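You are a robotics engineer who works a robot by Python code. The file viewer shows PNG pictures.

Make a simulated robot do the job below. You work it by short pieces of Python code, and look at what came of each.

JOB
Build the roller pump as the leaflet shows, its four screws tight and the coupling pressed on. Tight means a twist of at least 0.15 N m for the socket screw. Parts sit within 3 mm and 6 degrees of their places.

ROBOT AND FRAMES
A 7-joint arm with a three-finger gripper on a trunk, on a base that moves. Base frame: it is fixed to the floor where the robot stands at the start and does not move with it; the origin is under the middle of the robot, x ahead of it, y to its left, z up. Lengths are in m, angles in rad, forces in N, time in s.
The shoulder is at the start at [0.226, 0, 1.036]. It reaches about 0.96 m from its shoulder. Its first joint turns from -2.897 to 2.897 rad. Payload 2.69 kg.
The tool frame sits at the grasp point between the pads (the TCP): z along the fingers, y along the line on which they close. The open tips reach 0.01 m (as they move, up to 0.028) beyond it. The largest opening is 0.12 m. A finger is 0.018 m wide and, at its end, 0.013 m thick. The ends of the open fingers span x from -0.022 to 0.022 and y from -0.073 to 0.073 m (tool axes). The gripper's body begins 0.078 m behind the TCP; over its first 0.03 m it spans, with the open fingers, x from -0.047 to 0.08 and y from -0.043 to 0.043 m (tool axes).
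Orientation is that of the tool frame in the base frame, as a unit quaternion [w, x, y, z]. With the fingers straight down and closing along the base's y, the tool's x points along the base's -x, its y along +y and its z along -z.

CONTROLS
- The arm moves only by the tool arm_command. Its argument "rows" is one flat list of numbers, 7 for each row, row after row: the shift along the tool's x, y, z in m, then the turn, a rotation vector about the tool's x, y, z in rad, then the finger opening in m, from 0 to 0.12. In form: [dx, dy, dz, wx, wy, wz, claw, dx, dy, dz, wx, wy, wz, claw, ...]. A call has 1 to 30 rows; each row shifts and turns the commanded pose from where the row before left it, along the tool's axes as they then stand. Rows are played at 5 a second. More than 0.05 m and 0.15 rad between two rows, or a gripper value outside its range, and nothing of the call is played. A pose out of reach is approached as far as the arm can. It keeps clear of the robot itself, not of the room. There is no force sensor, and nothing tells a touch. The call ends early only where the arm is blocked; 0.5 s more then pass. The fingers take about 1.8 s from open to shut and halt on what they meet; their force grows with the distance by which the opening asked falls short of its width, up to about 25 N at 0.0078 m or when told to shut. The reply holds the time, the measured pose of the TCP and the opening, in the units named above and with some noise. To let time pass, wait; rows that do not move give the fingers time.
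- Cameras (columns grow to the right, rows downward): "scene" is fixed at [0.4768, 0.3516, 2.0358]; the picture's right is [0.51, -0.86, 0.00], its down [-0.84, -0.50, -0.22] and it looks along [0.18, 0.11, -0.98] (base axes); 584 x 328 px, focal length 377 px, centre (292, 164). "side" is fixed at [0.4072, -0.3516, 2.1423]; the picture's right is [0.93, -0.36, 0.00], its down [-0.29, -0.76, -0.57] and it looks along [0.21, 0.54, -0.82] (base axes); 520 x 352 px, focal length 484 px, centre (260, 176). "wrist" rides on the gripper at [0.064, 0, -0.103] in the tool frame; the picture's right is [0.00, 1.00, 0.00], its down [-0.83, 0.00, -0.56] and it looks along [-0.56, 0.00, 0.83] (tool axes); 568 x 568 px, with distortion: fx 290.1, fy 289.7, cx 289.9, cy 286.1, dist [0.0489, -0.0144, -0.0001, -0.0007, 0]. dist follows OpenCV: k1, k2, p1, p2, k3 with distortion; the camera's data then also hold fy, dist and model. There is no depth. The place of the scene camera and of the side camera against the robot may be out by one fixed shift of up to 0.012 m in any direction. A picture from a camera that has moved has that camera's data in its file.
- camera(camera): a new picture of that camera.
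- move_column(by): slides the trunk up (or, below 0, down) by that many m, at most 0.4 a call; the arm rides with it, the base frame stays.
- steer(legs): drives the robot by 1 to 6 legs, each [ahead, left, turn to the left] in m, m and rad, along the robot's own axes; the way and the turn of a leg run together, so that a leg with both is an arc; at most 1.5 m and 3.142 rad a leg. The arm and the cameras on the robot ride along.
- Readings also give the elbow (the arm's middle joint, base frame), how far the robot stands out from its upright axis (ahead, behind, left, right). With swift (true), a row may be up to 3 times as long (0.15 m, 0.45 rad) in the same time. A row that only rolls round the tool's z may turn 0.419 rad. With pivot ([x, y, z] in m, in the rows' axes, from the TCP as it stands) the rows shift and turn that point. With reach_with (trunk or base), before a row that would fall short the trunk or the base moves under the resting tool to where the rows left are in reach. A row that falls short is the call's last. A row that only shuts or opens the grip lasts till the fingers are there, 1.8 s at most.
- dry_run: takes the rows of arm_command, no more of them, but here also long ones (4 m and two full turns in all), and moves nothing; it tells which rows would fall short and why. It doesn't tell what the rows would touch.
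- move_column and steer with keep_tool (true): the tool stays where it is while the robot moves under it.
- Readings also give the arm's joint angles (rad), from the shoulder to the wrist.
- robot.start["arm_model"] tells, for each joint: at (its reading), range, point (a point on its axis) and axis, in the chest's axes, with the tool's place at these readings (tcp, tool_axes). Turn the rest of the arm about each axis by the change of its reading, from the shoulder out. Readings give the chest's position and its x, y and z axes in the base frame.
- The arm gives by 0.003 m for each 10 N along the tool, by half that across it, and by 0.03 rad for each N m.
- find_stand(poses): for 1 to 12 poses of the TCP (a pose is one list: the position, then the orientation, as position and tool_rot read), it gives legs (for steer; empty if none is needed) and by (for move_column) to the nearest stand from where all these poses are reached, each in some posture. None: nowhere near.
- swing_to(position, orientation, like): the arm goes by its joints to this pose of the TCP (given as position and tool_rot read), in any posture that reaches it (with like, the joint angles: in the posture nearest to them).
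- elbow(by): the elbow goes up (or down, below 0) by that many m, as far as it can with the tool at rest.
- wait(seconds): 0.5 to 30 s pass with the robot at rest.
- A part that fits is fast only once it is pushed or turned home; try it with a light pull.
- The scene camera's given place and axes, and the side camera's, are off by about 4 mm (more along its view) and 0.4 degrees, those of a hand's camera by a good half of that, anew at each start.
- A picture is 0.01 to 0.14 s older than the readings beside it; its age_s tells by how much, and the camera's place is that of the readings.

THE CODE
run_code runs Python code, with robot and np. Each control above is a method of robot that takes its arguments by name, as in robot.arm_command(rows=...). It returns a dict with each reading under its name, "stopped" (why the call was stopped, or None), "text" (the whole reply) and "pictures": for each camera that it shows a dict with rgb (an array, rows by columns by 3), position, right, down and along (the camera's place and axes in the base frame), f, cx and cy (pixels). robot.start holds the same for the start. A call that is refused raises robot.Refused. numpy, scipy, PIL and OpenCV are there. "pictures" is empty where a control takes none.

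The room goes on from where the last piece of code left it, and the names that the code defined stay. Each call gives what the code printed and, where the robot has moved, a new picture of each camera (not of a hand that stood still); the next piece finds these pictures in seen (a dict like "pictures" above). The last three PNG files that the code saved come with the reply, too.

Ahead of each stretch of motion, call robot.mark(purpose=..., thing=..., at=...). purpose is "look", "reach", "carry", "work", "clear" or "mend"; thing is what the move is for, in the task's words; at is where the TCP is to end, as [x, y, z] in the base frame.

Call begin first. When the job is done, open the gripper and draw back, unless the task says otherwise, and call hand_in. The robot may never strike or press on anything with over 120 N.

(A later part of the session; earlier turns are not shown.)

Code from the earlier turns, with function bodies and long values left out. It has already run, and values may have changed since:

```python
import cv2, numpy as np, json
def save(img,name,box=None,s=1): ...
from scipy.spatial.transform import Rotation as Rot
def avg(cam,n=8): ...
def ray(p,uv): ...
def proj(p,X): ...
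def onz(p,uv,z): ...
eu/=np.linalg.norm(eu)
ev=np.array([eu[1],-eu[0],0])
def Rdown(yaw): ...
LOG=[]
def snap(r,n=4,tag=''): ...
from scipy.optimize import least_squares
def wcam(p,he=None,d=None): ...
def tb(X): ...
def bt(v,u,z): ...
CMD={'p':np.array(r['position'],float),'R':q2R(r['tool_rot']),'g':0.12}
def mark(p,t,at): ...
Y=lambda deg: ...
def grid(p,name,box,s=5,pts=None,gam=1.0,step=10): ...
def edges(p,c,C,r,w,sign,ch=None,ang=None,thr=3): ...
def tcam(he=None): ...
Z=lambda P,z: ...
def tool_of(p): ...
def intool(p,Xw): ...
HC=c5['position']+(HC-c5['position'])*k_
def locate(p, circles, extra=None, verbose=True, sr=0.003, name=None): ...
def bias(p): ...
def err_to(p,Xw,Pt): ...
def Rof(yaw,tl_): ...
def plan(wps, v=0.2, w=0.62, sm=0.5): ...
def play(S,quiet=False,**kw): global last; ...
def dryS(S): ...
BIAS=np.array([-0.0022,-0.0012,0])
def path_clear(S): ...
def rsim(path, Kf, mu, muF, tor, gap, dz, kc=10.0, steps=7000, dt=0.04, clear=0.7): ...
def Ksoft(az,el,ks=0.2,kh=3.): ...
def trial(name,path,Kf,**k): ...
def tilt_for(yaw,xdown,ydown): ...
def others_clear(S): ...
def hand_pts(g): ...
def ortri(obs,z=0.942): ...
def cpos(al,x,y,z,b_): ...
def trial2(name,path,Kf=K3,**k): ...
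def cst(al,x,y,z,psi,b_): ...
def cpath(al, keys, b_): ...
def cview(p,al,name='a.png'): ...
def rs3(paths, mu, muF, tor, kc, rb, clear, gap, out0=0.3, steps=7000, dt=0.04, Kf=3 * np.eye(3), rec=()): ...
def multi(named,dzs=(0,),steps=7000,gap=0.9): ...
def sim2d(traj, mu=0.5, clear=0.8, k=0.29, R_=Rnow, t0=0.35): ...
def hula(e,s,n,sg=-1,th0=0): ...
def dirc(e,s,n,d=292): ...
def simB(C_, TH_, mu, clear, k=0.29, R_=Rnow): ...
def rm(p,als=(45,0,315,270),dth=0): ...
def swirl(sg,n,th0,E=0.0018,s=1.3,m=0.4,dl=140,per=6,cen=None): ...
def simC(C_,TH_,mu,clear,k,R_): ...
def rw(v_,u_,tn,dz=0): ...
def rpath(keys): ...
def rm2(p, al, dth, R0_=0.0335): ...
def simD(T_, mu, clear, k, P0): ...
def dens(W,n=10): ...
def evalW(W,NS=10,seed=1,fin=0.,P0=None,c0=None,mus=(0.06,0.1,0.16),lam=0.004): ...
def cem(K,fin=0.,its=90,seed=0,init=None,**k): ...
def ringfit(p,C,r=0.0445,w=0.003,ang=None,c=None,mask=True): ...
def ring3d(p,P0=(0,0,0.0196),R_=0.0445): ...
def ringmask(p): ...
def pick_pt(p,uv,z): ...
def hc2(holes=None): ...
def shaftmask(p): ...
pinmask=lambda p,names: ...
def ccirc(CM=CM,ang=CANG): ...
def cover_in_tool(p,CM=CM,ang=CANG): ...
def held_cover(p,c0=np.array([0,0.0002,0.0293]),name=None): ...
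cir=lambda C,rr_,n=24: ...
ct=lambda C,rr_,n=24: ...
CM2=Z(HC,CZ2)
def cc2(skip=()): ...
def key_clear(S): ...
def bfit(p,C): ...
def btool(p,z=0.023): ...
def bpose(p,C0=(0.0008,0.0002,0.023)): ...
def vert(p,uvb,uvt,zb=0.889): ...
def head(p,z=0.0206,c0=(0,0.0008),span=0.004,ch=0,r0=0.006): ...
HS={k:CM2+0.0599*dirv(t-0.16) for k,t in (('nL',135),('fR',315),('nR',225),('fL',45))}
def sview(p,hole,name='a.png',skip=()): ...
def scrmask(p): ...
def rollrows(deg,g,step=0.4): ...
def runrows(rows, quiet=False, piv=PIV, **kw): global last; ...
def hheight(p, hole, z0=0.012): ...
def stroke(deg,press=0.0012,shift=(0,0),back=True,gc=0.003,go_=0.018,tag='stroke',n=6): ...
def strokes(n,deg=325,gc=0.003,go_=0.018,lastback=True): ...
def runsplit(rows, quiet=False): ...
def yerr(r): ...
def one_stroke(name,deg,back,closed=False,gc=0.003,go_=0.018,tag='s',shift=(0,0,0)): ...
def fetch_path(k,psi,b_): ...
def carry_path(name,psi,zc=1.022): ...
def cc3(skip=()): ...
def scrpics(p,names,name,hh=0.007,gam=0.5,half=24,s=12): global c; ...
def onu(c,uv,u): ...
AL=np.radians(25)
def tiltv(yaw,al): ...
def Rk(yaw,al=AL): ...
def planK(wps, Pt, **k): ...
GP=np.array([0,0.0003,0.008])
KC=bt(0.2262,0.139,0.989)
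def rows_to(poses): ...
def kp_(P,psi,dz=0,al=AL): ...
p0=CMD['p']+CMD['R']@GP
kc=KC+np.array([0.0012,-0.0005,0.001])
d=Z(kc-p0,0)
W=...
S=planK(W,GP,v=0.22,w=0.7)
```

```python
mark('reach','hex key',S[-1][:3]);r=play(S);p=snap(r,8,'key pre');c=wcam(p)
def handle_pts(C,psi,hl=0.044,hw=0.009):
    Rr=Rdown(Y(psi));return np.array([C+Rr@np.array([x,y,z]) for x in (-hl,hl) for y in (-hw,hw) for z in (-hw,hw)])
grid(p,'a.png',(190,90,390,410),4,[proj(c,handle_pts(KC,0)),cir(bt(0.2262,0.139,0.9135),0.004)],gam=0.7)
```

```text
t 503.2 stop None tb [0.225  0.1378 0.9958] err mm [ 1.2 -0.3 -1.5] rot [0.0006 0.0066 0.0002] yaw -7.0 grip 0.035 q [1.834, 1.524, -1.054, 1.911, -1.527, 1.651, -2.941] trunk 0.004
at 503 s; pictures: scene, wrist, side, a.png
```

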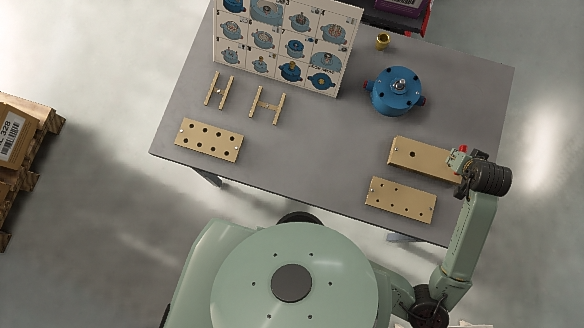

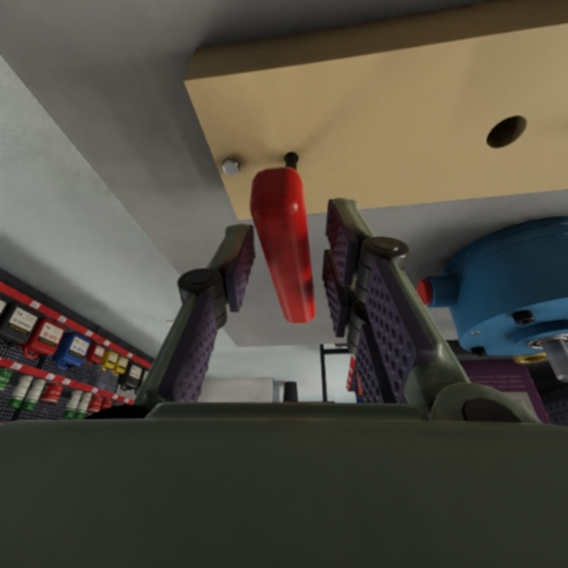

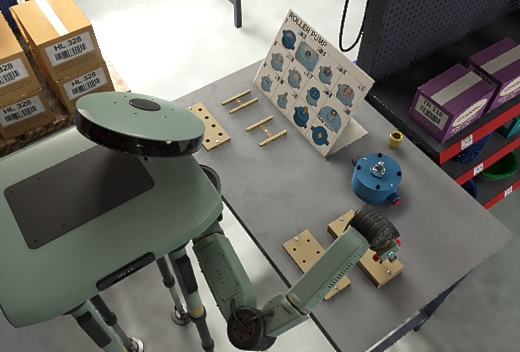

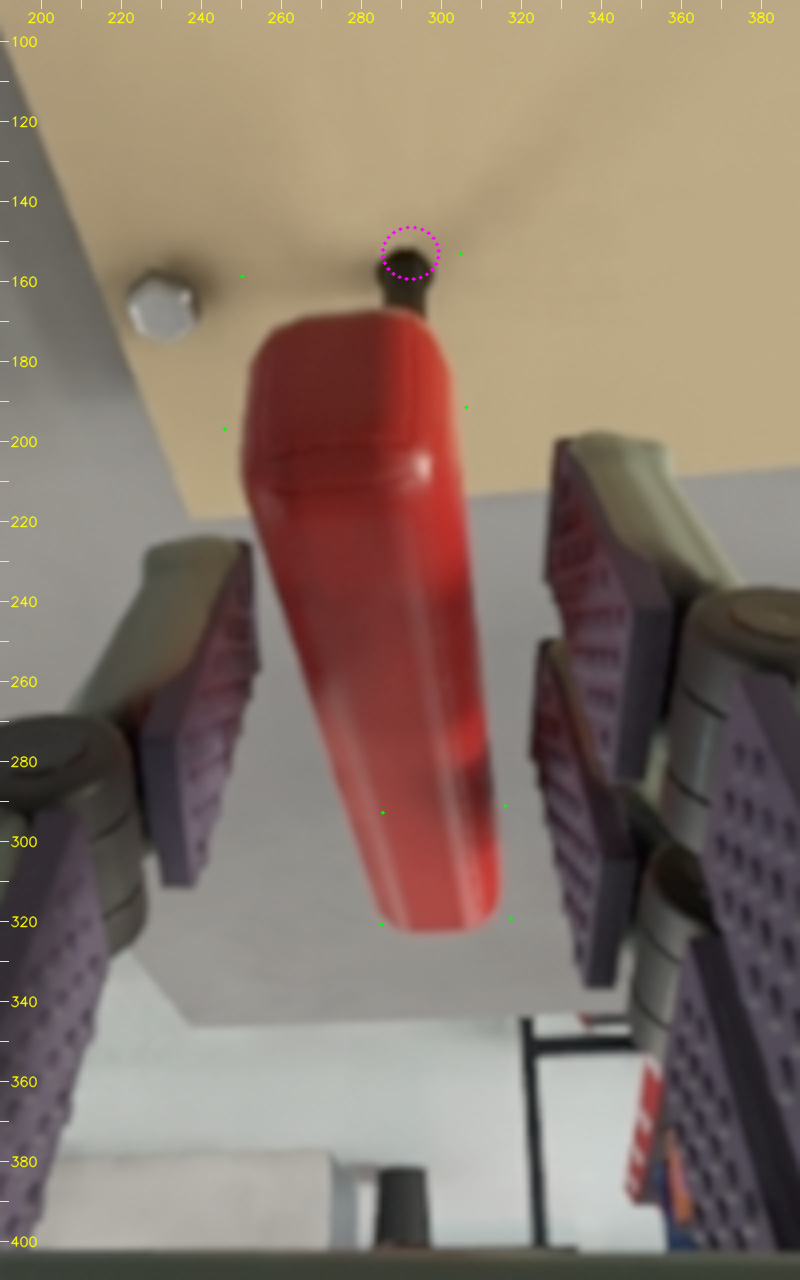

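```python
pk=CMD['p']+0.003*ev+np.array([0,0,0.0005])
S=np.array([np.r_[CMD['p']+0.6*(pk-CMD['p']),CMD['yaw'],0.030,CMD['tilt']],np.r_[pk,CMD['yaw'],0.024,CMD['tilt']],np.r_[pk,CMD['yaw'],0.0135,CMD['tilt']]])
r=play(S);p=snap(r,8,'key held');c=wcam(p);KEYPOSE=dict(CMD)
grid(p,'a.png',(190,90,390,410),4,gam=0.7)
```

```text
t 504.5 stop None tb [0.2267 0.1398 0.9958] err mm [-0.5  1.3 -2. ] rot [-0.0005 -0.0017 -0.0022] yaw -7.0 grip 0.0174 q [1.833, 1.522, -1.056, 1.913, -1.532, 1.644, -2.937] trunk 0.004
at 505 s; pictures: scene, wrist, side, a.png
```

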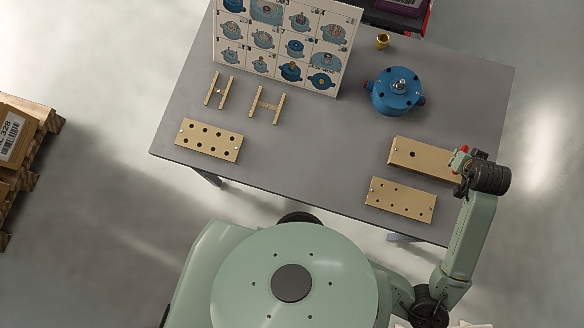

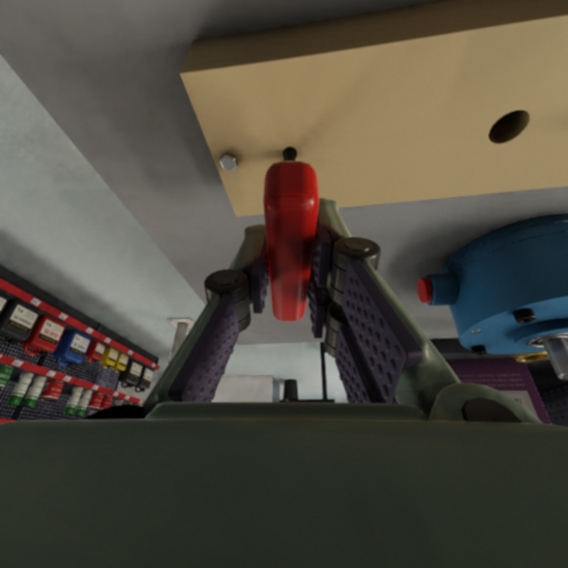

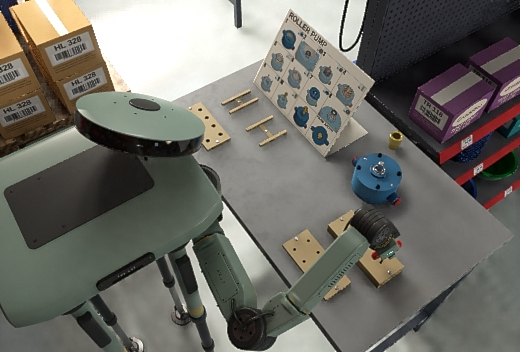

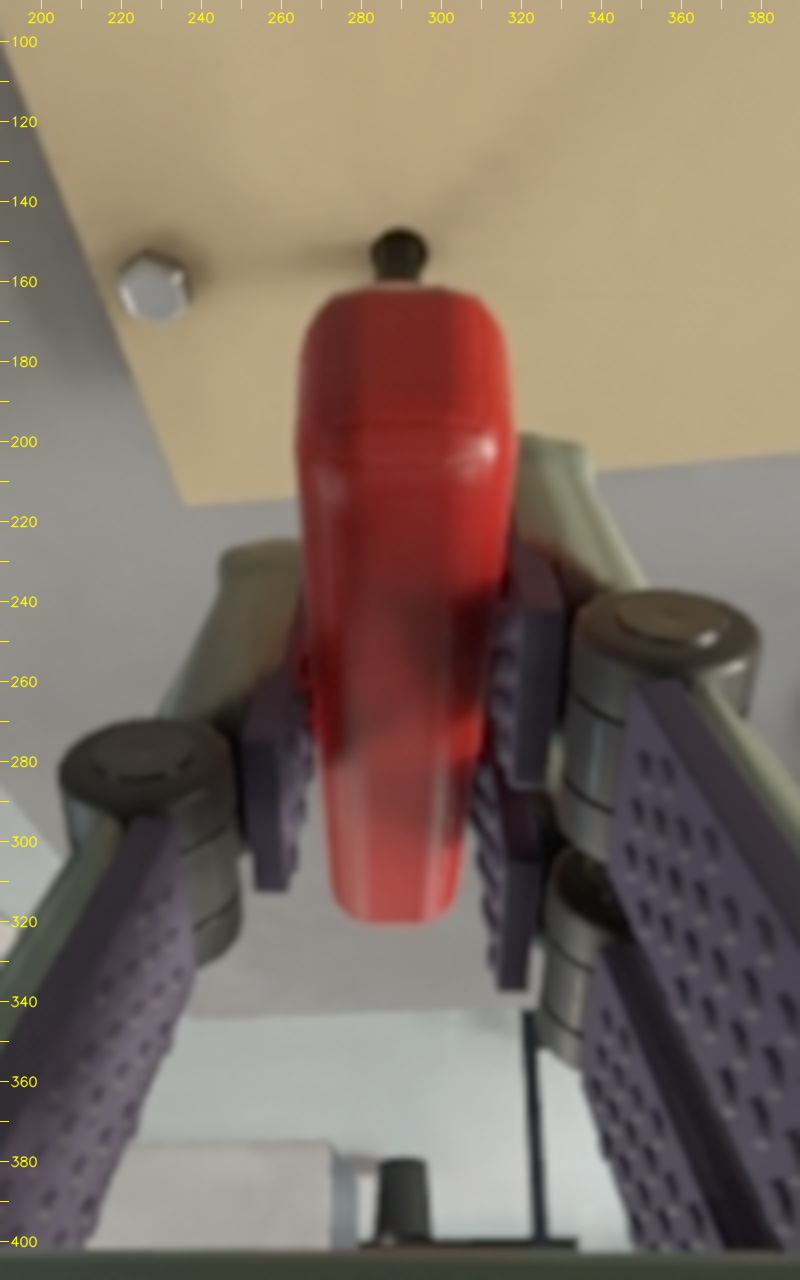

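```python
p0=CMD['p']+CMD['R']@GP;print(tb(p0));GK0=p0.copy()
ph=Z(HS['nR']-BIAS,1.083);d=Z(ph-p0,0)
W=[(p0+[0,0,0.04],None,None,0.08),(Z(p0+0.15*d,1.075),Y(-9),None,0.18),(Z(p0+0.7*d,1.088),Y(2),None),(ph,Y(10),None,0.15)]
S=planK(W,GP,v=0.2,w=0.6);print(len(S));dryS(S);print(np.round([tb(s[:3]+Rof(s[3],s[5:7])@GP) for s in S],4))
```

```text
[0.2303 0.1382 0.9905]
12
12 every row is in reach
[[0.2303 0.1382 0.9938]
 [0.2303 0.1382 1.003 ]
 [0.2309 0.1391 1.0183]
 [0.2357 0.1455 1.0388]
 [0.247  0.1606 1.06  ]
 [0.2655 0.1852 1.0752]
 [0.2879 0.215  1.0818]
 [0.3105 0.2452 1.0851]
 [0.331  0.2725 1.086 ]
 [0.3481 0.2954 1.0848]
 [0.3584 0.3091 1.0835]
 [0.3622 0.3141 1.083 ]]
at 505 s; pictures: scene, wrist, side
```

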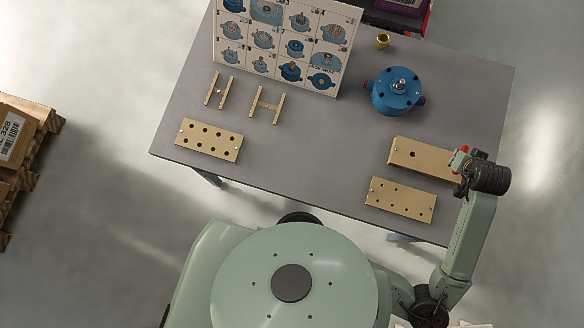

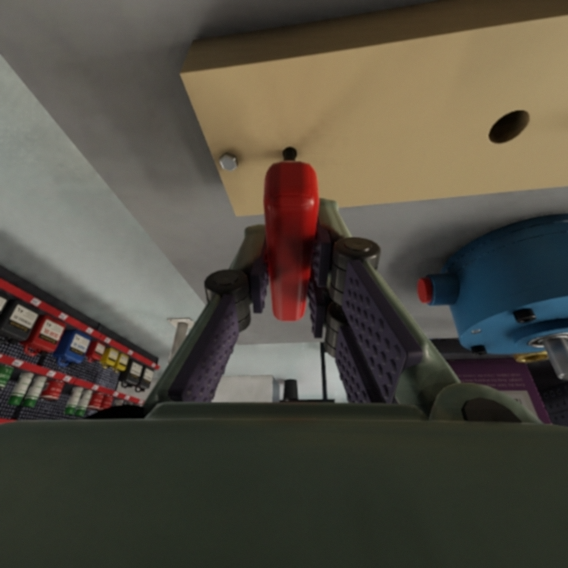

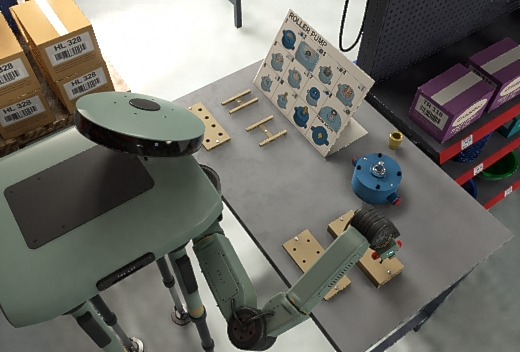

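```python
W=[(p0+[0,0,0.056],None,None,0.09),(Z(p0+0.15*d,1.078),Y(-9),None,0.18),(Z(p0+0.7*d,1.088),Y(2),None),(ph,Y(10),None,0.15)]
S=planK(W,GP,v=0.2,w=0.6);print(np.round([tb(s[:3]+Rof(s[3],s[5:7])@GP) for s in S[:6]],4))
mark('carry','hex key',S[-1][:3]-[0,0,0.02]);r=play(S);p=snap(r,10,'key over nR');c=wcam(p)
grid(p,'a.png',(240,90,340,190),10,[cir(HS['nR']+[0,0,0.007],0.006)],gam=0.6)
```

```text
[[0.2303 0.1382 0.9939]
 [0.2303 0.1382 1.0032]
 [0.2303 0.1382 1.0183]
 [0.2316 0.1401 1.0357]
 [0.2382 0.1488 1.0548]
 [0.2521 0.1673 1.0704]]
t 507.5 stop None tb [0.3592 0.3123 1.0878] err mm [ 0.5 -0.8 -2.5] rot [ 0.0008 -0.0039 -0.003 ] yaw 10.0 grip 0.0174 q [1.374, 1.765, -1.016, 1.742, -1.393, 1.649, -2.841] trunk 0.004
at 508 s; pictures: scene, wrist, side, a.png
```

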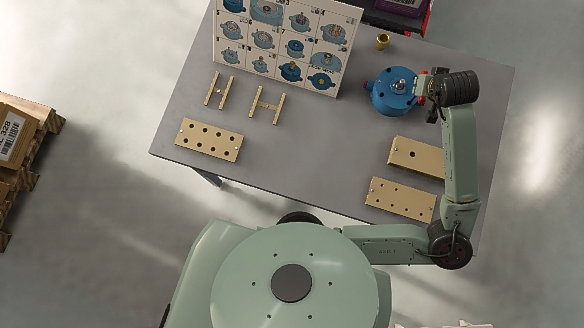

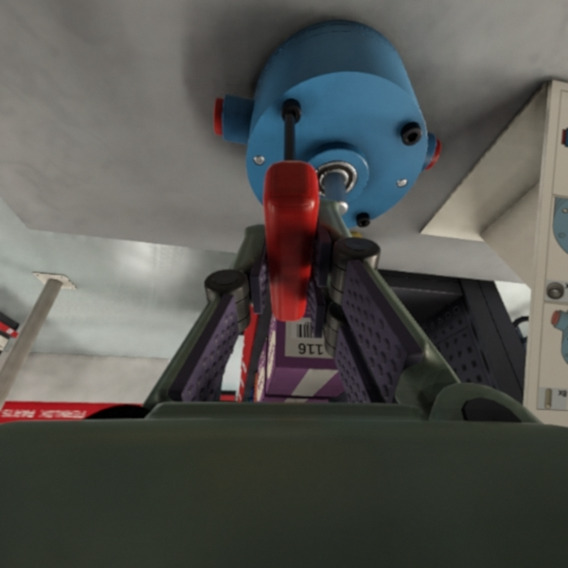

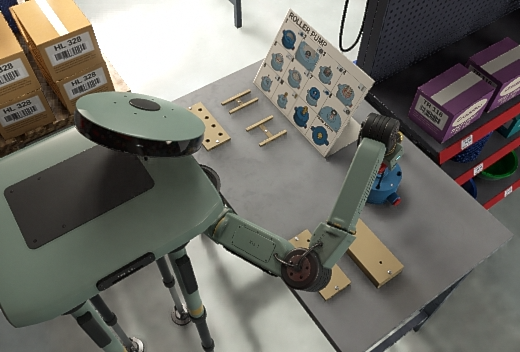

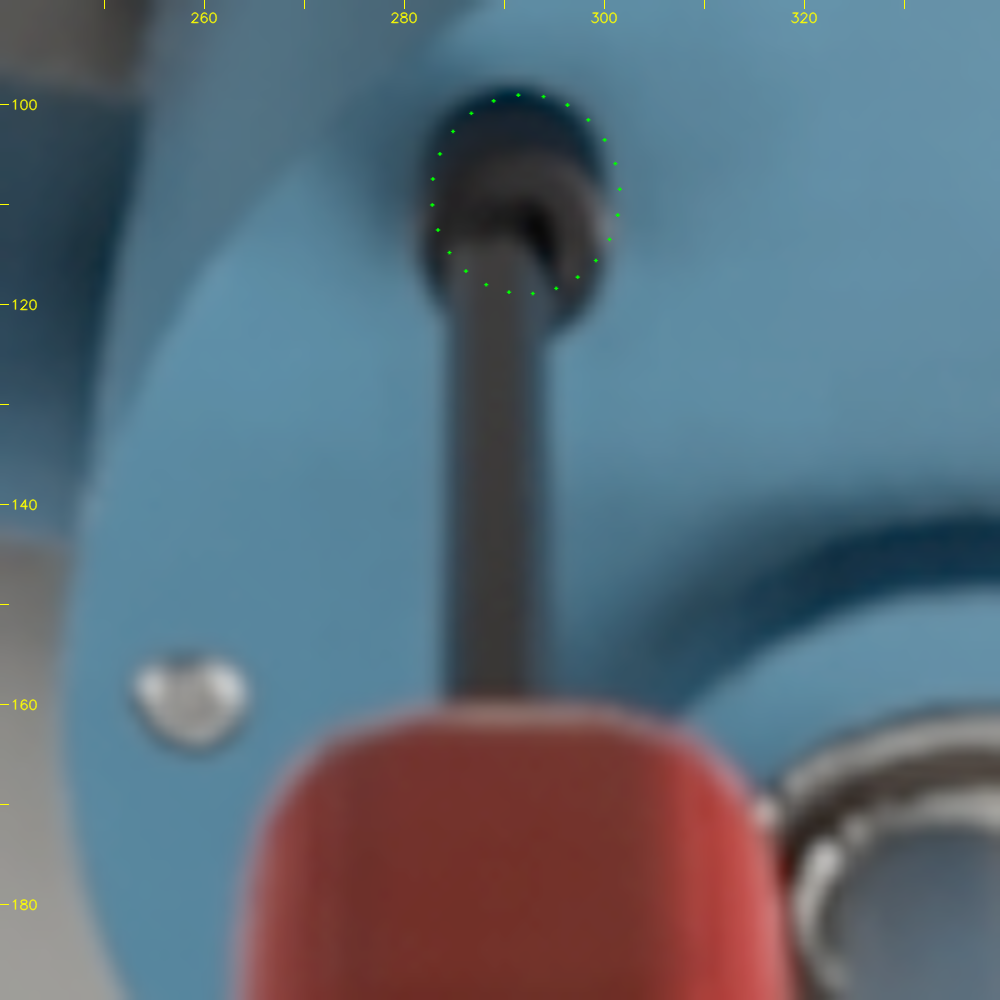

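```python
q=LOG[-2];cq=wcam(q);Xh=onz(cq,(289.5,153.3),0.9135);A0=intool(q,Xh);dn=q['R'].T@np.array([0,0,-1.]);print('hole in tool',A0*1e3,dn,tb(Xh))
hx=np.array([dn[2],0,-dn[0]])
for s_ in np.arange(0.015,0.04,0.002): print(round(s_,3),np.round(proj(tcam(),A0+s_*dn+0.0025*hx),1),np.round((A0+s_*dn)*1e3,1))
def keymask(): 
    return [[GP+x*hx+y*np.array([0,1,0])+z*dn for x in (-.048,.048) for y in (-.011,.011) for z in (-.011,.011)],[GP+x*hx+y*np.array([0,1,0])+z*dn for x in (-.005,.005) for y in (-.005,.005) for z in (0,.115)]]
def cc4(p):
    t_,R_=tool_of(p);cp=wcam(p)['position'];az=np.degrees(np.arctan2((cp-CM2)@eu,(cp-CM2)@ev))
    return [(CM2,0.0697,0.003,0,(-1,0,1),az+np.arange(70,291,2.)),(CM2,0.0697,0.003,0,None,az+np.arange(-68,69,2.)),(Z(HC,0.9663),0.0265,0.002,0,None,az+np.arange(-70,71,3.))]
p['d']=np.r_[-0.0025,-0.0005,0.001,0,0,0]
locate(p,cc4(p),shaftmask(p)+keymask()+scrmask(p),name='b.png');print(np.round(bias(p)*1e3,2));scrpics(p,['nR','nL','fL'],'a.png',half=18,s=12)
```

```text
hole in tool [33.1028 -0.2979 75.3756] [0.4241 0.0007 0.9056] [0.2286 0.1392 0.9135]
0.015 [289.7 133.3] [39.5 -0.3 89. ]
0.017 [289.7 131.3] [40.3 -0.3 90.8]
0.019 [289.7 129.3] [41.2 -0.3 92.6]
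0.021 [289.7 127.3] [42.  -0.3 94.4]
0.023 [289.8 125.4] [42.9 -0.3 96.2]
0.025 [289.8 123.5] [43.7 -0.3 98. ]
0.027 [289.8 121.5] [44.6 -0.3 99.8]
0.029 [289.8 119.6] [ 45.4  -0.3 101.6]
0.031 [289.9 117.8] [ 46.2  -0.3 103.4]
0.033 [289.9 115.9] [ 47.1  -0.3 105.3]
0.035 [289.9 114.1] [ 47.9  -0.3 107.1]
0.037 [289.9 112.3] [ 48.8  -0.3 108.9]
0.039 [289.9 110.5] [ 49.6  -0.3 110.7]
locate d mm/mrad [-3.1  -0.39 -0.62  3.14 -3.56  0.04] n 123 in 100 mad 0.071 dr [-0.35  0.    0.82]
[-2.57 -1.17 -3.07]
at 508 s; pictures: b.png, a.png
```

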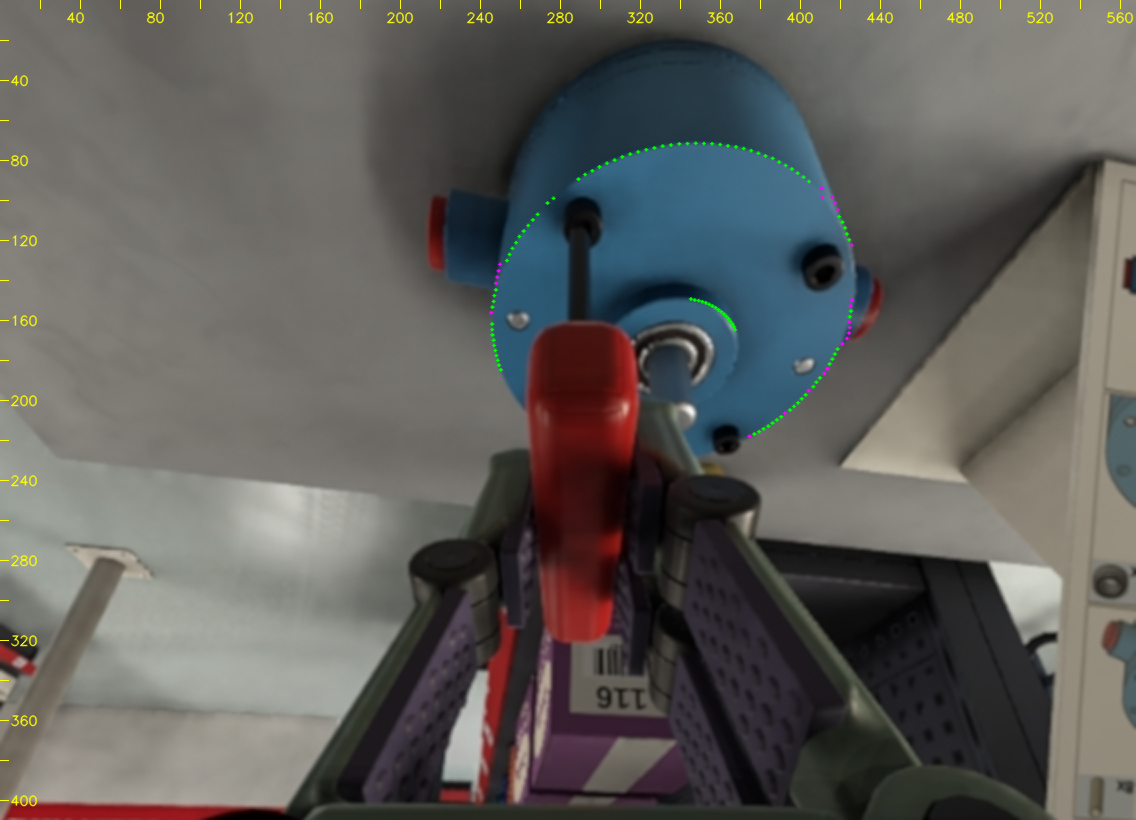

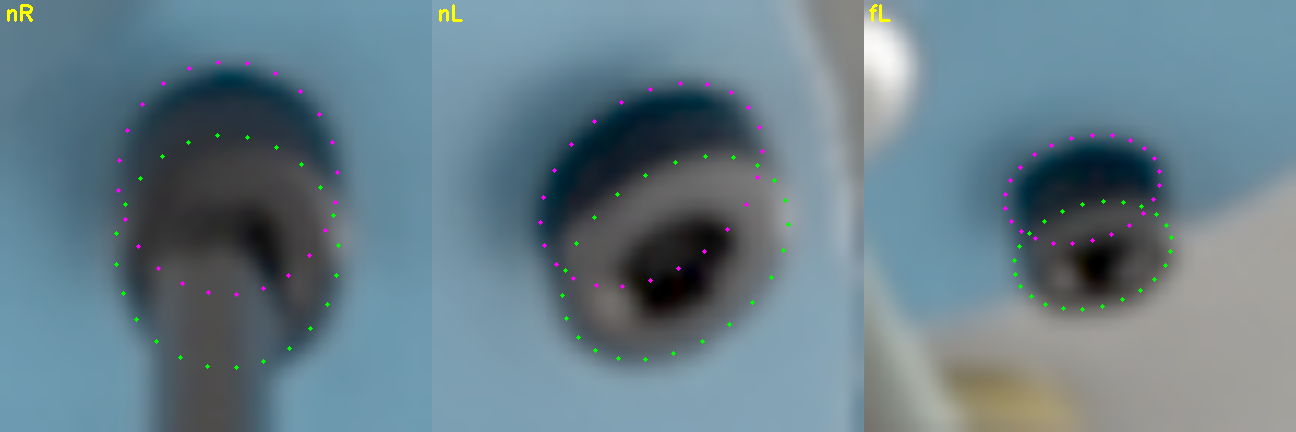

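```python
tc=tcam();o_,v_=ray(tc,np.array([289.3,116.9]))
def tipfrom(L): return o_+v_*((L-(o_-GP)@dn)/(v_@dn))
for L in (0.106,0.108,0.110,0.112):
    T=tipfrom(L);t_,R_=tool_of(p);Tw=t_+R_@T;print(L,np.round(T*1e3,1),'side off GP',np.round((T-GP)@hx*1e3,1),'world',np.round((Tw-HS['nR'])*1e3,1))
c=wcam(p);az=190
def sockfit(p,n,hh=0.007,verbose=True):
    c=wcam(p);cp=c['position'];H_=HS[n];az=np.degrees(np.arctan2((cp-H_)@eu,(cp-H_)@ev))
    # silhouette of the head: near half at the cover, far half at the top
    E1=edges(p,c,H_+[0,0,0.0003],0.006,0.0015,1,2,az+np.arange(-75,76,5.),5);E2=edges(p,c,H_+[0,0,hh-0.0003],0.006,0.0015,1,2,az+np.r_[np.arange(95,141,5.),np.arange(220,266,5.)],5)
    E=np.vstack([E1,E2]);s=least_squares(lambda x:np.hypot(E[:,0]-x[0],E[:,1]-x[1])-x[2],np.r_[H_[:2],0.006],loss='cauchy',f_scale=0.00015,x_scale=1e-3)
    if verbose: print(n,'head off hole',np.round((s.x[:2]-H_[:2])*1e3,2),'r',round(s.x[2]*1e3,2),len(E1),len(E2))
    return np.r_[s.x[:2],H_[2]+hh]
for n in ('nR','nL'): sockfit(p,n)
sc=avg('scene',16);save(sc['rgb'],'a.png',(370,55,450,125),11)
```

```text
0.106 [ 49.   -0.6 102.1] side off GP 4.5 world [-3.4 -2.2 17.6]
0.108 [ 48.8  -0.6 104.4] side off GP 3.4 world [-2.4 -1.8 15.6]
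0.11 [ 48.7  -0.6 106.7] side off GP 2.2 world [-1.3 -1.3 13.6]
0.112 [ 48.5  -0.6 108.9] side off GP 1.1 world [-0.3 -0.9 11.6]
nR head off hole [0.25 0.35] r 6.3 31 20
nL head off hole [ 0.15 -0.15] r 6.3 31 20
at 508 s; pictures: a.png
```

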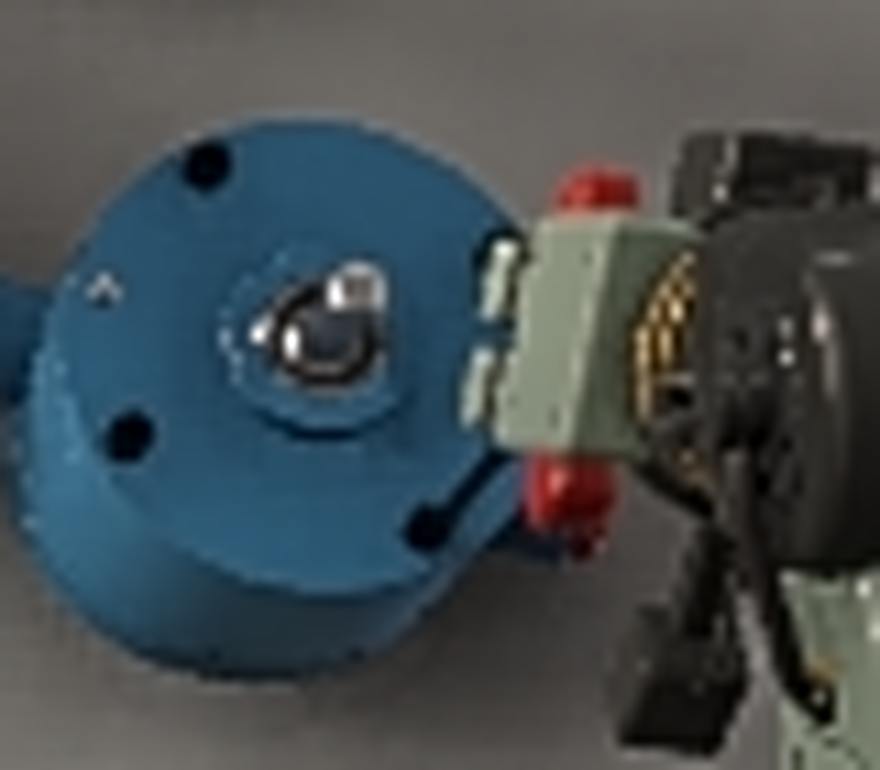

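```python
KT=tipfrom(0.1095);SK={}
def keyview(p,n,name='a.png',d0=None):
    global c
    p['d']=(np.r_[-0.003,-0.0004,0,0,0,0] if d0 is None else d0).copy()
    locate(p,cc4(p),shaftmask(p)+keymask()+scrmask(p),verbose=False);C_=sockfit(p,n);e=err_to(p,C_,KT);t_,R_=tool_of(p)
    print('bias',np.round(bias(p)*1e3,2),'socket - tip',np.round(e*1e3,2),'rot err',np.round(Rot.from_matrix(R_@CMD['R'].T).as_rotvec()*1e3,1))
    c=wcam(p);Tw=t_+R_@KT
    grid(p,name,(268,95,312,150),16,[cir(C_,0.0035),cir(Tw,0.0027)],gam=0.55);return e
def movek(dv,dyaw=0,v=0.02,w=0.35,sm=0.3,quiet=False):
    T0=CMD['p']+CMD['R']@KT;dv=np.atleast_2d(dv);dy=np.atleast_1d(dyaw)*np.ones(len(dv))
    return play(planK([(T0+a_,CMD['yaw']+np.radians(b_),None) for a_,b_ in zip(dv,dy)],KT,v=v,w=w,sm=sm),quiet)
e=err_to(p,sockfit(p,'nR'),KT);print(e)
mark('reach','screw 3 (hex key into its socket)',CMD['p']+e)
r=movek(e+[0,0,0.0025]);p=snap(r,10,'key low nR');e=keyview(p,'nR')
```

```text
nR head off hole [0.25 0.35] r 6.3 31 20
[ 0.0019  0.0018 -0.0071]
t 508.5 stop None tb [0.3609 0.3132 1.0847] err mm [ 0.1 -1.4 -0.9] rot [ 0.0011 -0.0034 -0.0053] yaw 10.0 grip 0.0174 q [1.372, 1.759, -1.023, 1.749, -1.4, 1.642, -2.838] trunk 0.004
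nR head off hole [0.08 0.47] r 6.3 31 20
bias [-2.81 -1.84 -3.45] socket - tip [ 0.06  0.82 -2.12] rot err [ 3.7 -7.5 -5.3]
at 509 s; pictures: scene, wrist, side, a.png
```

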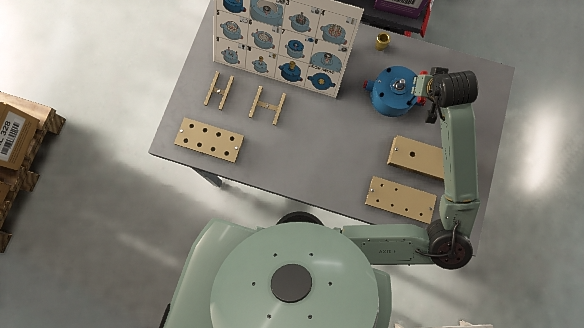

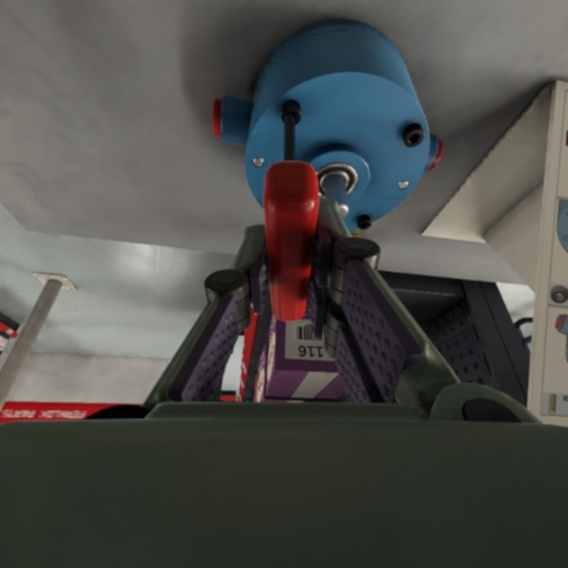

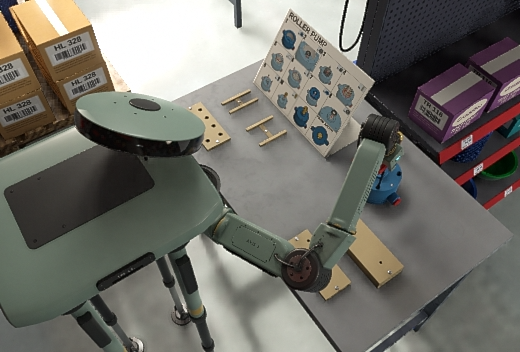

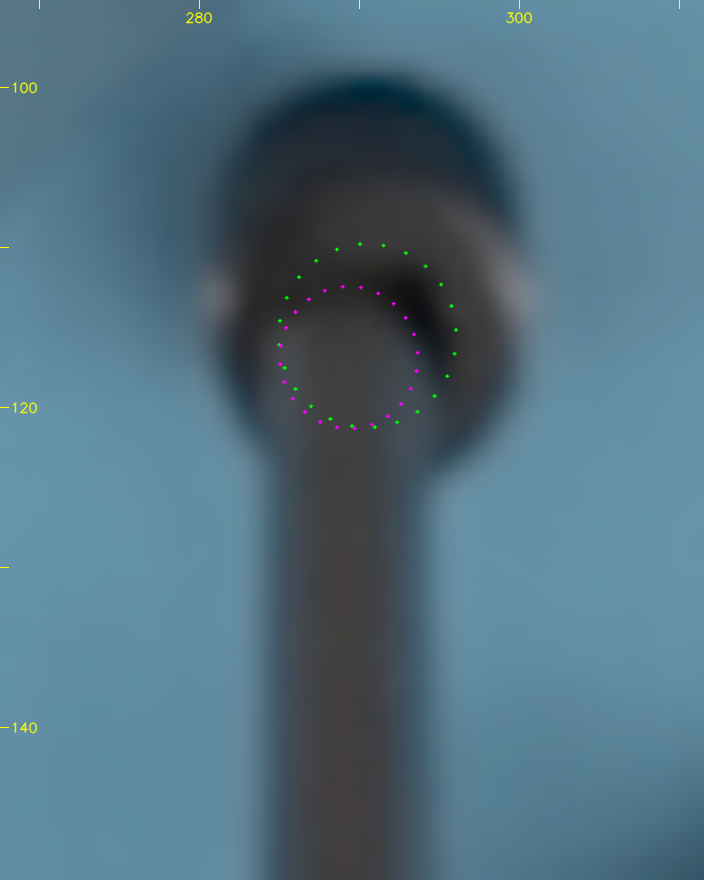

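```python
r=movek([[0.0,0.0009,-0.0005],[0.0,0.0009,-0.0055]],v=0.015);p=snap(r,10,'key in nR');e=keyview(p,'nR')
```

```text
t 509.5 stop None tb [0.36   0.3137 1.0809] err mm [-0.9 -2.   0.8] rot [-0.0022 -0.0066 -0.0059] yaw 10.0 grip 0.0174 q [1.374, 1.754, -1.028, 1.761, -1.407, 1.637, -2.831] trunk 0.004
nR head off hole [0.17 0.45] r 6.3 31 20
bias [-4.04 -1.4  -1.37] socket - tip [ 0.52 -0.29  1.28] rot err [  1.5 -15.   -5.8]
at 509 s; pictures: scene, wrist, side, a.png
```

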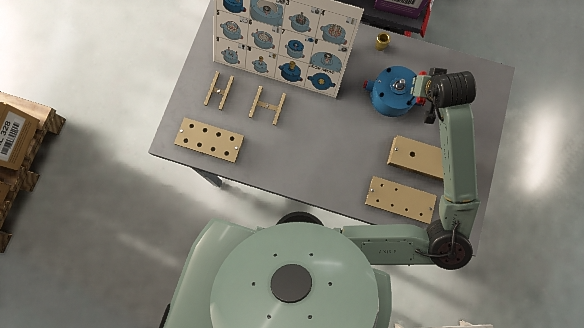

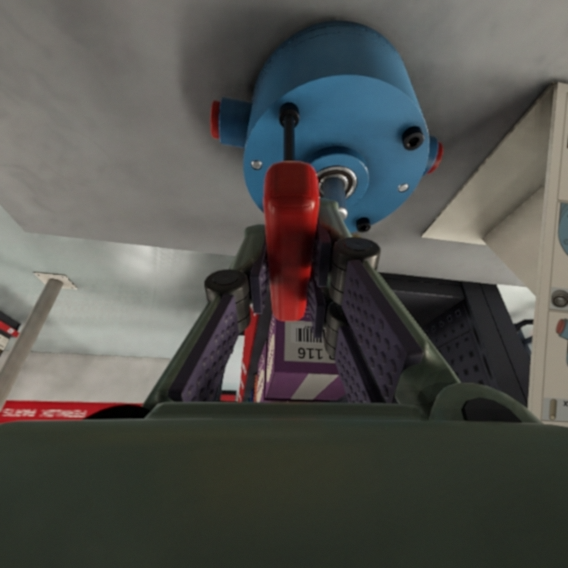

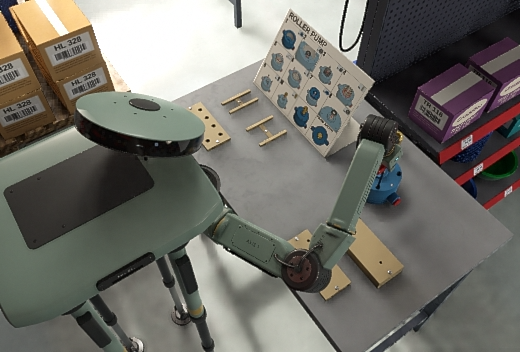

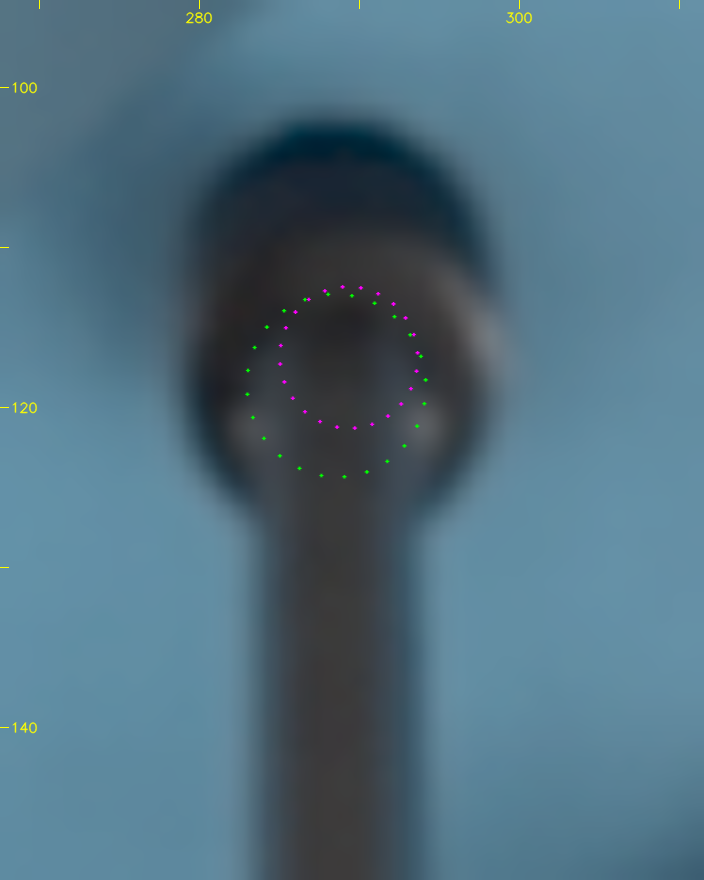

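```python
def twist(p):
    im=p['rgb'].astype(float);red=im[...,0]-0.5*(im[...,1]+im[...,2]);out=[]
    for rws in (range(172,192),range(304,315)):
        cs=[]
        for y in rws:
            row=red[y,235:345];pk=np.percentile(row[row>20],50) if (row>20).any() else 1;w_=np.clip(row/(0.6*pk),0,1);w_[row<8]=0;cs.append(235+(w_*np.arange(len(row))).sum()/w_.sum())
        out.append(np.mean(cs))
    yn=(out[0]-289.9)/290*0.094;yf=(out[1]-289.9)/290*0.152
    return np.degrees((yn-yf)/0.082),out
print(twist(LOG[-3]),twist(p))
def kstep(n,deg,dz=0,dxy=(0,0),tag='k'):
    global p,r
    r=movek([dxy[0],dxy[1],dz],-deg,w=0.5,sm=0.3);p=snap(r,8,tag+' '+n);e=keyview(p,n);tw=twist(p)
    print('   opening',r['grip_width'],'twist deg',round(tw[0],2),np.round(tw[1],2),'yaw err',round(yerr(r),4));return e
mark('work','screw 3 (tighten with hex key)',CMD['p'])
e=kstep('nR',15,-0.001)
```

```text
(np.float64(2.4738890475098616), [np.float64(291.9048470166666), np.float64(284.3848319118334)]) (np.float64(1.9679353695361355), [np.float64(292.09246253899374), np.float64(285.88237478996786)])
t 510.7 stop None tb [0.3619 0.3153 1.0783] err mm [ 0.5 -0.2 -0.8] rot [-0.0019 -0.0022 -0.0025] yaw -5.0 grip 0.0174 q [1.377, 1.81, -1.066, 1.803, -1.459, 1.63, -2.543] trunk 0.004
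nR head off hole [-0.35  0.77] r 6.23 31 20
bias [-2.4  -1.42 -4.11] socket - tip [-0.45 -1.14  5.04] rot err [11.6 -4.8 -2.5]
   opening 0.0174 twist deg 0.55 [291.46 289.37] yaw err -0.0025
at 511 s; pictures: scene, wrist, side, a.png
```

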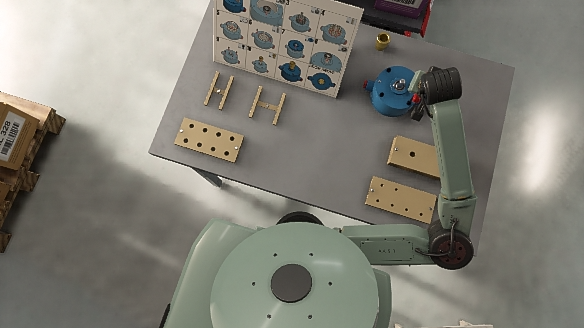

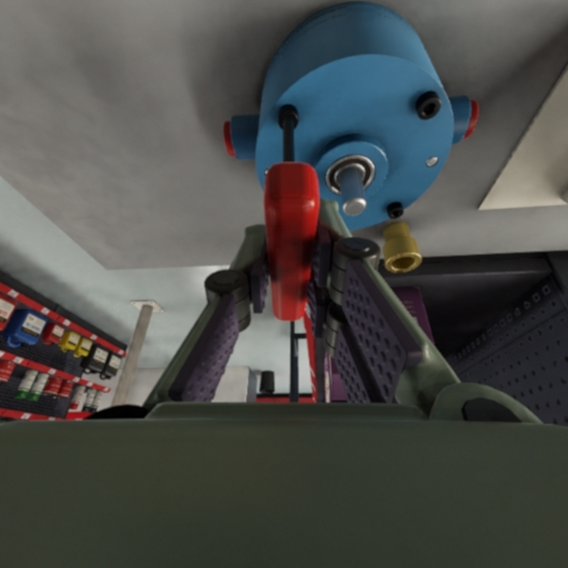

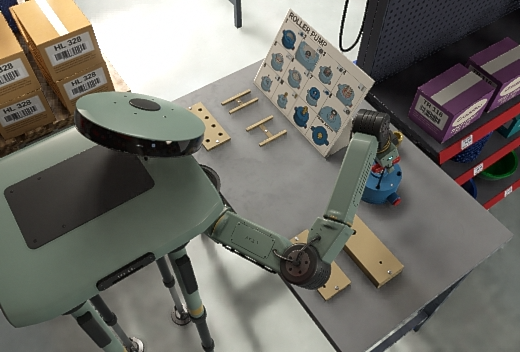

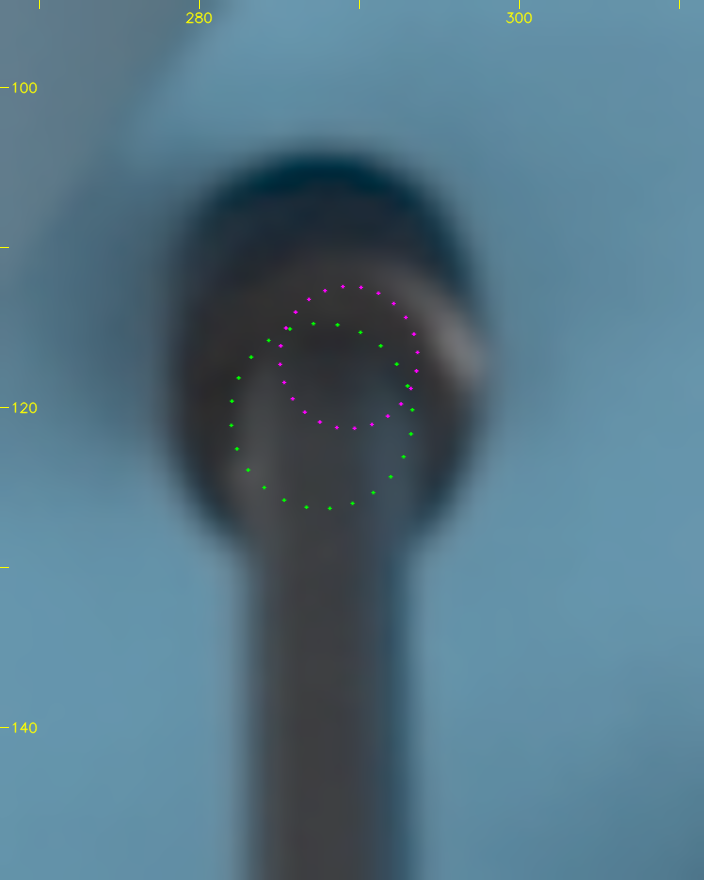

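```python
def twist(p):
    im=p['rgb'].astype(float);red=im[...,0]-0.5*(im[...,1]+im[...,2]);cs=[];ws=[]
    for y in range(176,196):
        row=red[y,225:355];pk=np.percentile(row[row>20],25);w_=np.clip((row-5)/(pk-5),0,1);cs.append(225+(w_*np.arange(len(row))).sum()/w_.sum());ws.append(w_.sum())
    return np.degrees((np.mean(cs)-291.5)/290*0.094/0.04),[np.mean(cs),np.mean(ws)]
for q in LOG[-5:]: print(q['tag'],twist(q))
e=kstep('nR',15,0)
```

```text
key held (np.float64(-0.5822071745475439), [np.float64(290.24603603568914), np.float64(128.29893557941503)])
key over nR (np.float64(0.15867847197900098), [np.float64(291.84176336959126), np.float64(54.9028025752893)])
key low nR (np.float64(0.15757785869164626), [np.float64(291.83939285706356), np.float64(55.14923205259227)])
key in nR (np.float64(0.2740319090844591), [np.float64(292.09021282128697), np.float64(54.72683144199475)])
k nR (np.float64(0.1623117711779809), [np.float64(291.8495888077965), np.float64(52.784126820081326)])
t 511.6 stop None tb [0.3615 0.3146 1.0787] err mm [ 0.1 -1.1 -0.4] rot [-0.0041 -0.0014  0.0088] yaw -20.0 grip 0.0186 q [1.36, 1.874, -1.108, 1.815, -1.492, 1.649, -2.269] trunk 0.004
nR head off hole [0.17 0.36] r 6.28 31 20
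bias [-2.74 -0.34 -1.27] socket - tip [ 0.58 -1.39  2.21] rot err [ 0.9 -3.3  8.9]
   opening 0.0186 twist deg -1.13 [289.07  50.5 ] yaw err 0.0088
at 512 s; pictures: scene, wrist, side, a.png
```

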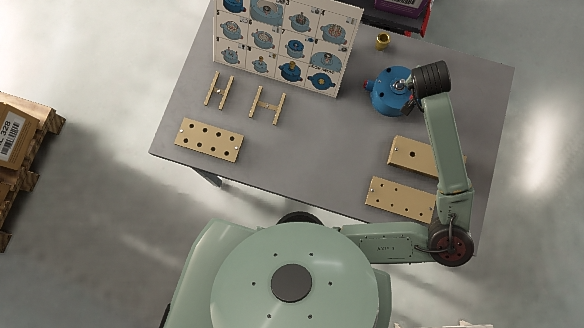

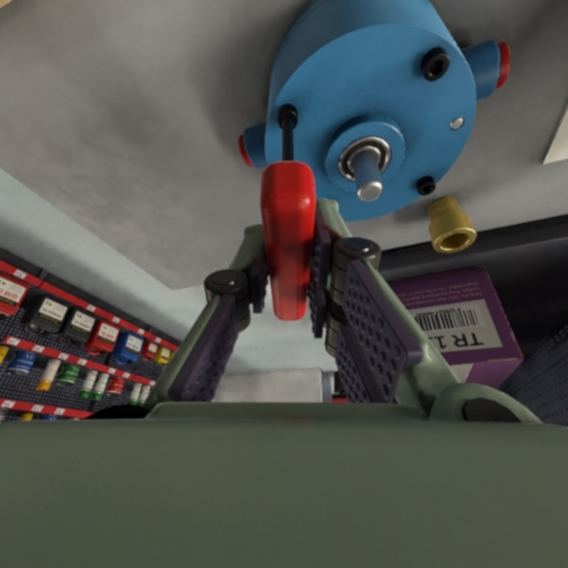

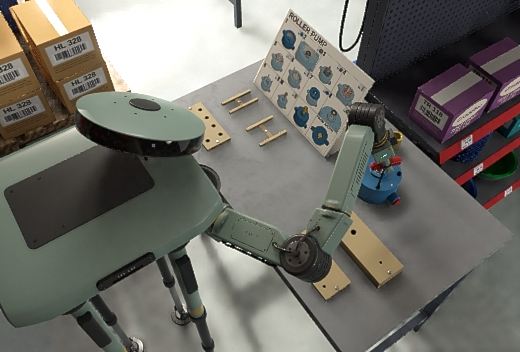

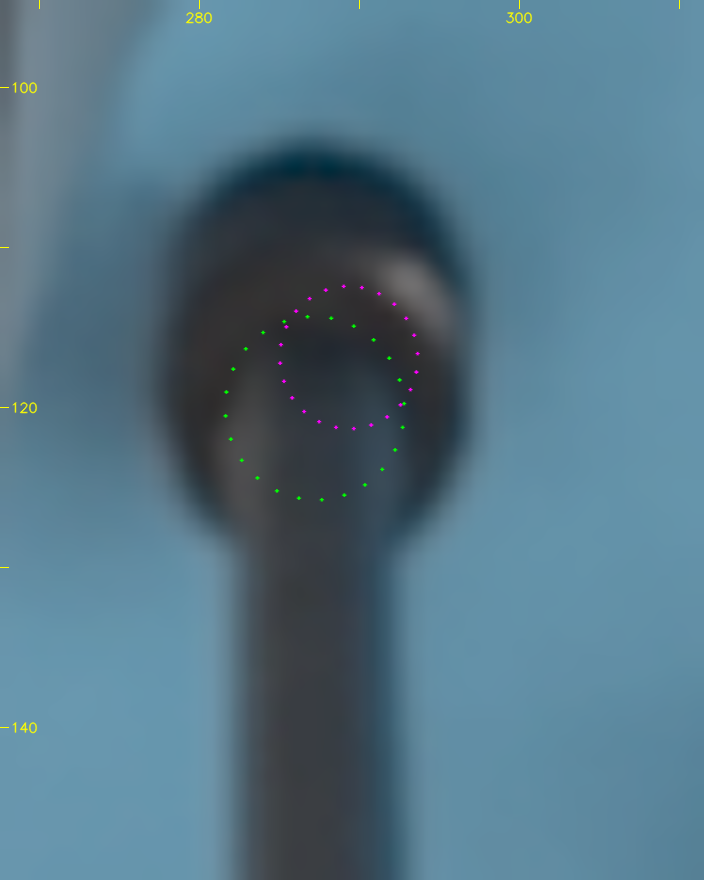

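```python
TQ={'nR':(r['grip_width'],yerr(r))}
BK=np.array([-0.0027,-0.0010,-0.0028])
def next_screw(n,psi,over):
    T0=CMD['p']+CMD['R']@KT;T1=HS[n]+[0,0,0.007+0.004]-BK;y0=CMD['yaw']+np.radians(4);dy=Y(psi)-y0;d=Z(T1-T0,0);zt=1.016 if over else 0.985
    W=[(T0+[0,0,0.0005],y0,None,0.02),(T0+[0,0,0.014],y0,None,0.06),(Z(T0+0.15*d,zt),y0+0.25*dy,None,0.15),(Z(T0+0.85*d,zt),y0+0.85*dy,None,0.18),(T1+[0,0,0.012],Y(psi),None,0.15),(T1,None,None,0.05)]
    S=planK(W,KT,v=0.18,w=0.6,sm=0.4);TT=np.array([s[:3]+Rof(s[3],s[5:7])@KT+BK for s in S])
    print(len(S),[(round(float(np.hypot(*(t[:2]-HC[:2]))),3),round(float(t[2]),3)) for t in TT]);dryS(S);return S
S=next_screw('fL',12,True)
```

```text
11 [(0.059, 0.96), (0.059, 0.965), (0.056, 0.978), (0.046, 0.998), (0.025, 1.011), (0.004, 1.013), (0.032, 1.009), (0.051, 0.994), (0.058, 0.978), (0.06, 0.97), (0.06, 0.967)]
11 every row is in reach
at 512 s; pictures: scene, wrist, side
```

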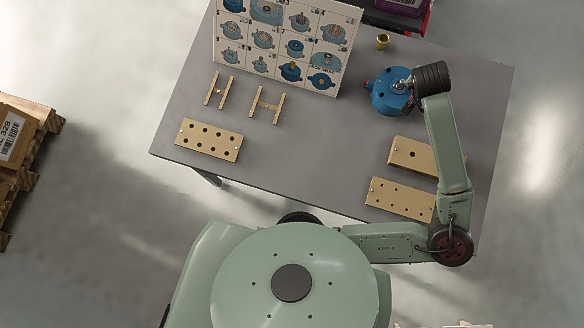

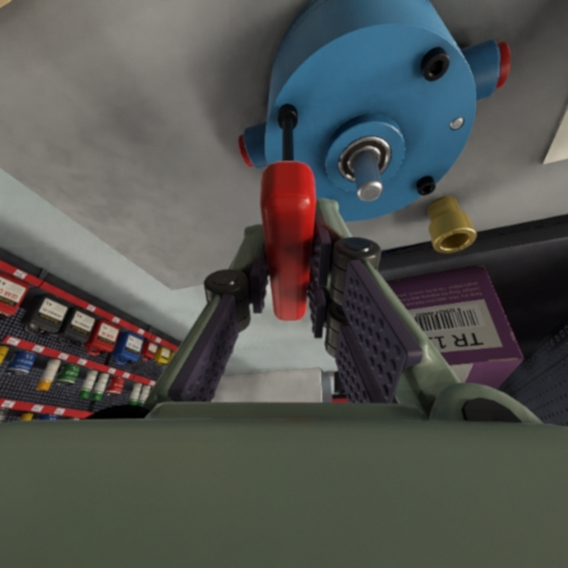

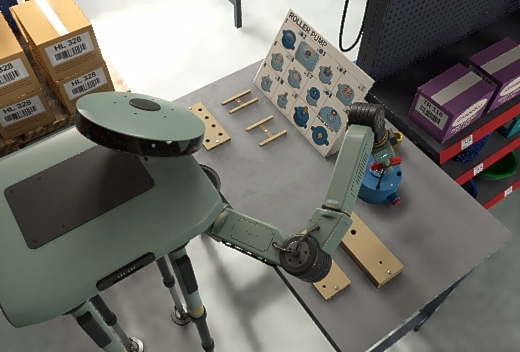

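```python
mark('reach','screw 4 (hex key into its socket)',S[-1][:3]-[0,0,0.007]);r=play(S);p=snap(r,12,'key over fL');print(twist(p),r["joints allow a turn about the tool's z of"]);e=keyview(p,'fL')
locate(p,cc4(p),shaftmask(p)+keymask()+scrmask(p),name='b.png')
```

```text
t 514.1 stop None tb [0.4481 0.3965 1.0894] err mm [ 1.6 -1.6  2.6] rot [ 0.0012 -0.0012 -0.0043] yaw 12.0 grip 0.0176 q [1.08, 1.838, -1.129, 1.553, -1.449, 1.592, -2.782] trunk 0.004
(np.float64(0.10139128340020254), [np.float64(291.71837761751715), np.float64(57.273233522710676)]) [5.236, -0.175]
fL head off hole [0.68 0.35] r 6.33 31 20
bias [ 1.22 -2.25  0.21] socket - tip [-1.48  1.39 -7.01] rot err [ 1.8 15.  -4.3]
locate d mm/mrad [-0.89 -0.67 -2.21  0.91 13.12 -0.01] n 72 in 69 mad 0.084 dr [-0.01  0.01  0.01]
at 514 s; pictures: scene, wrist, side, a.png, b.png
```

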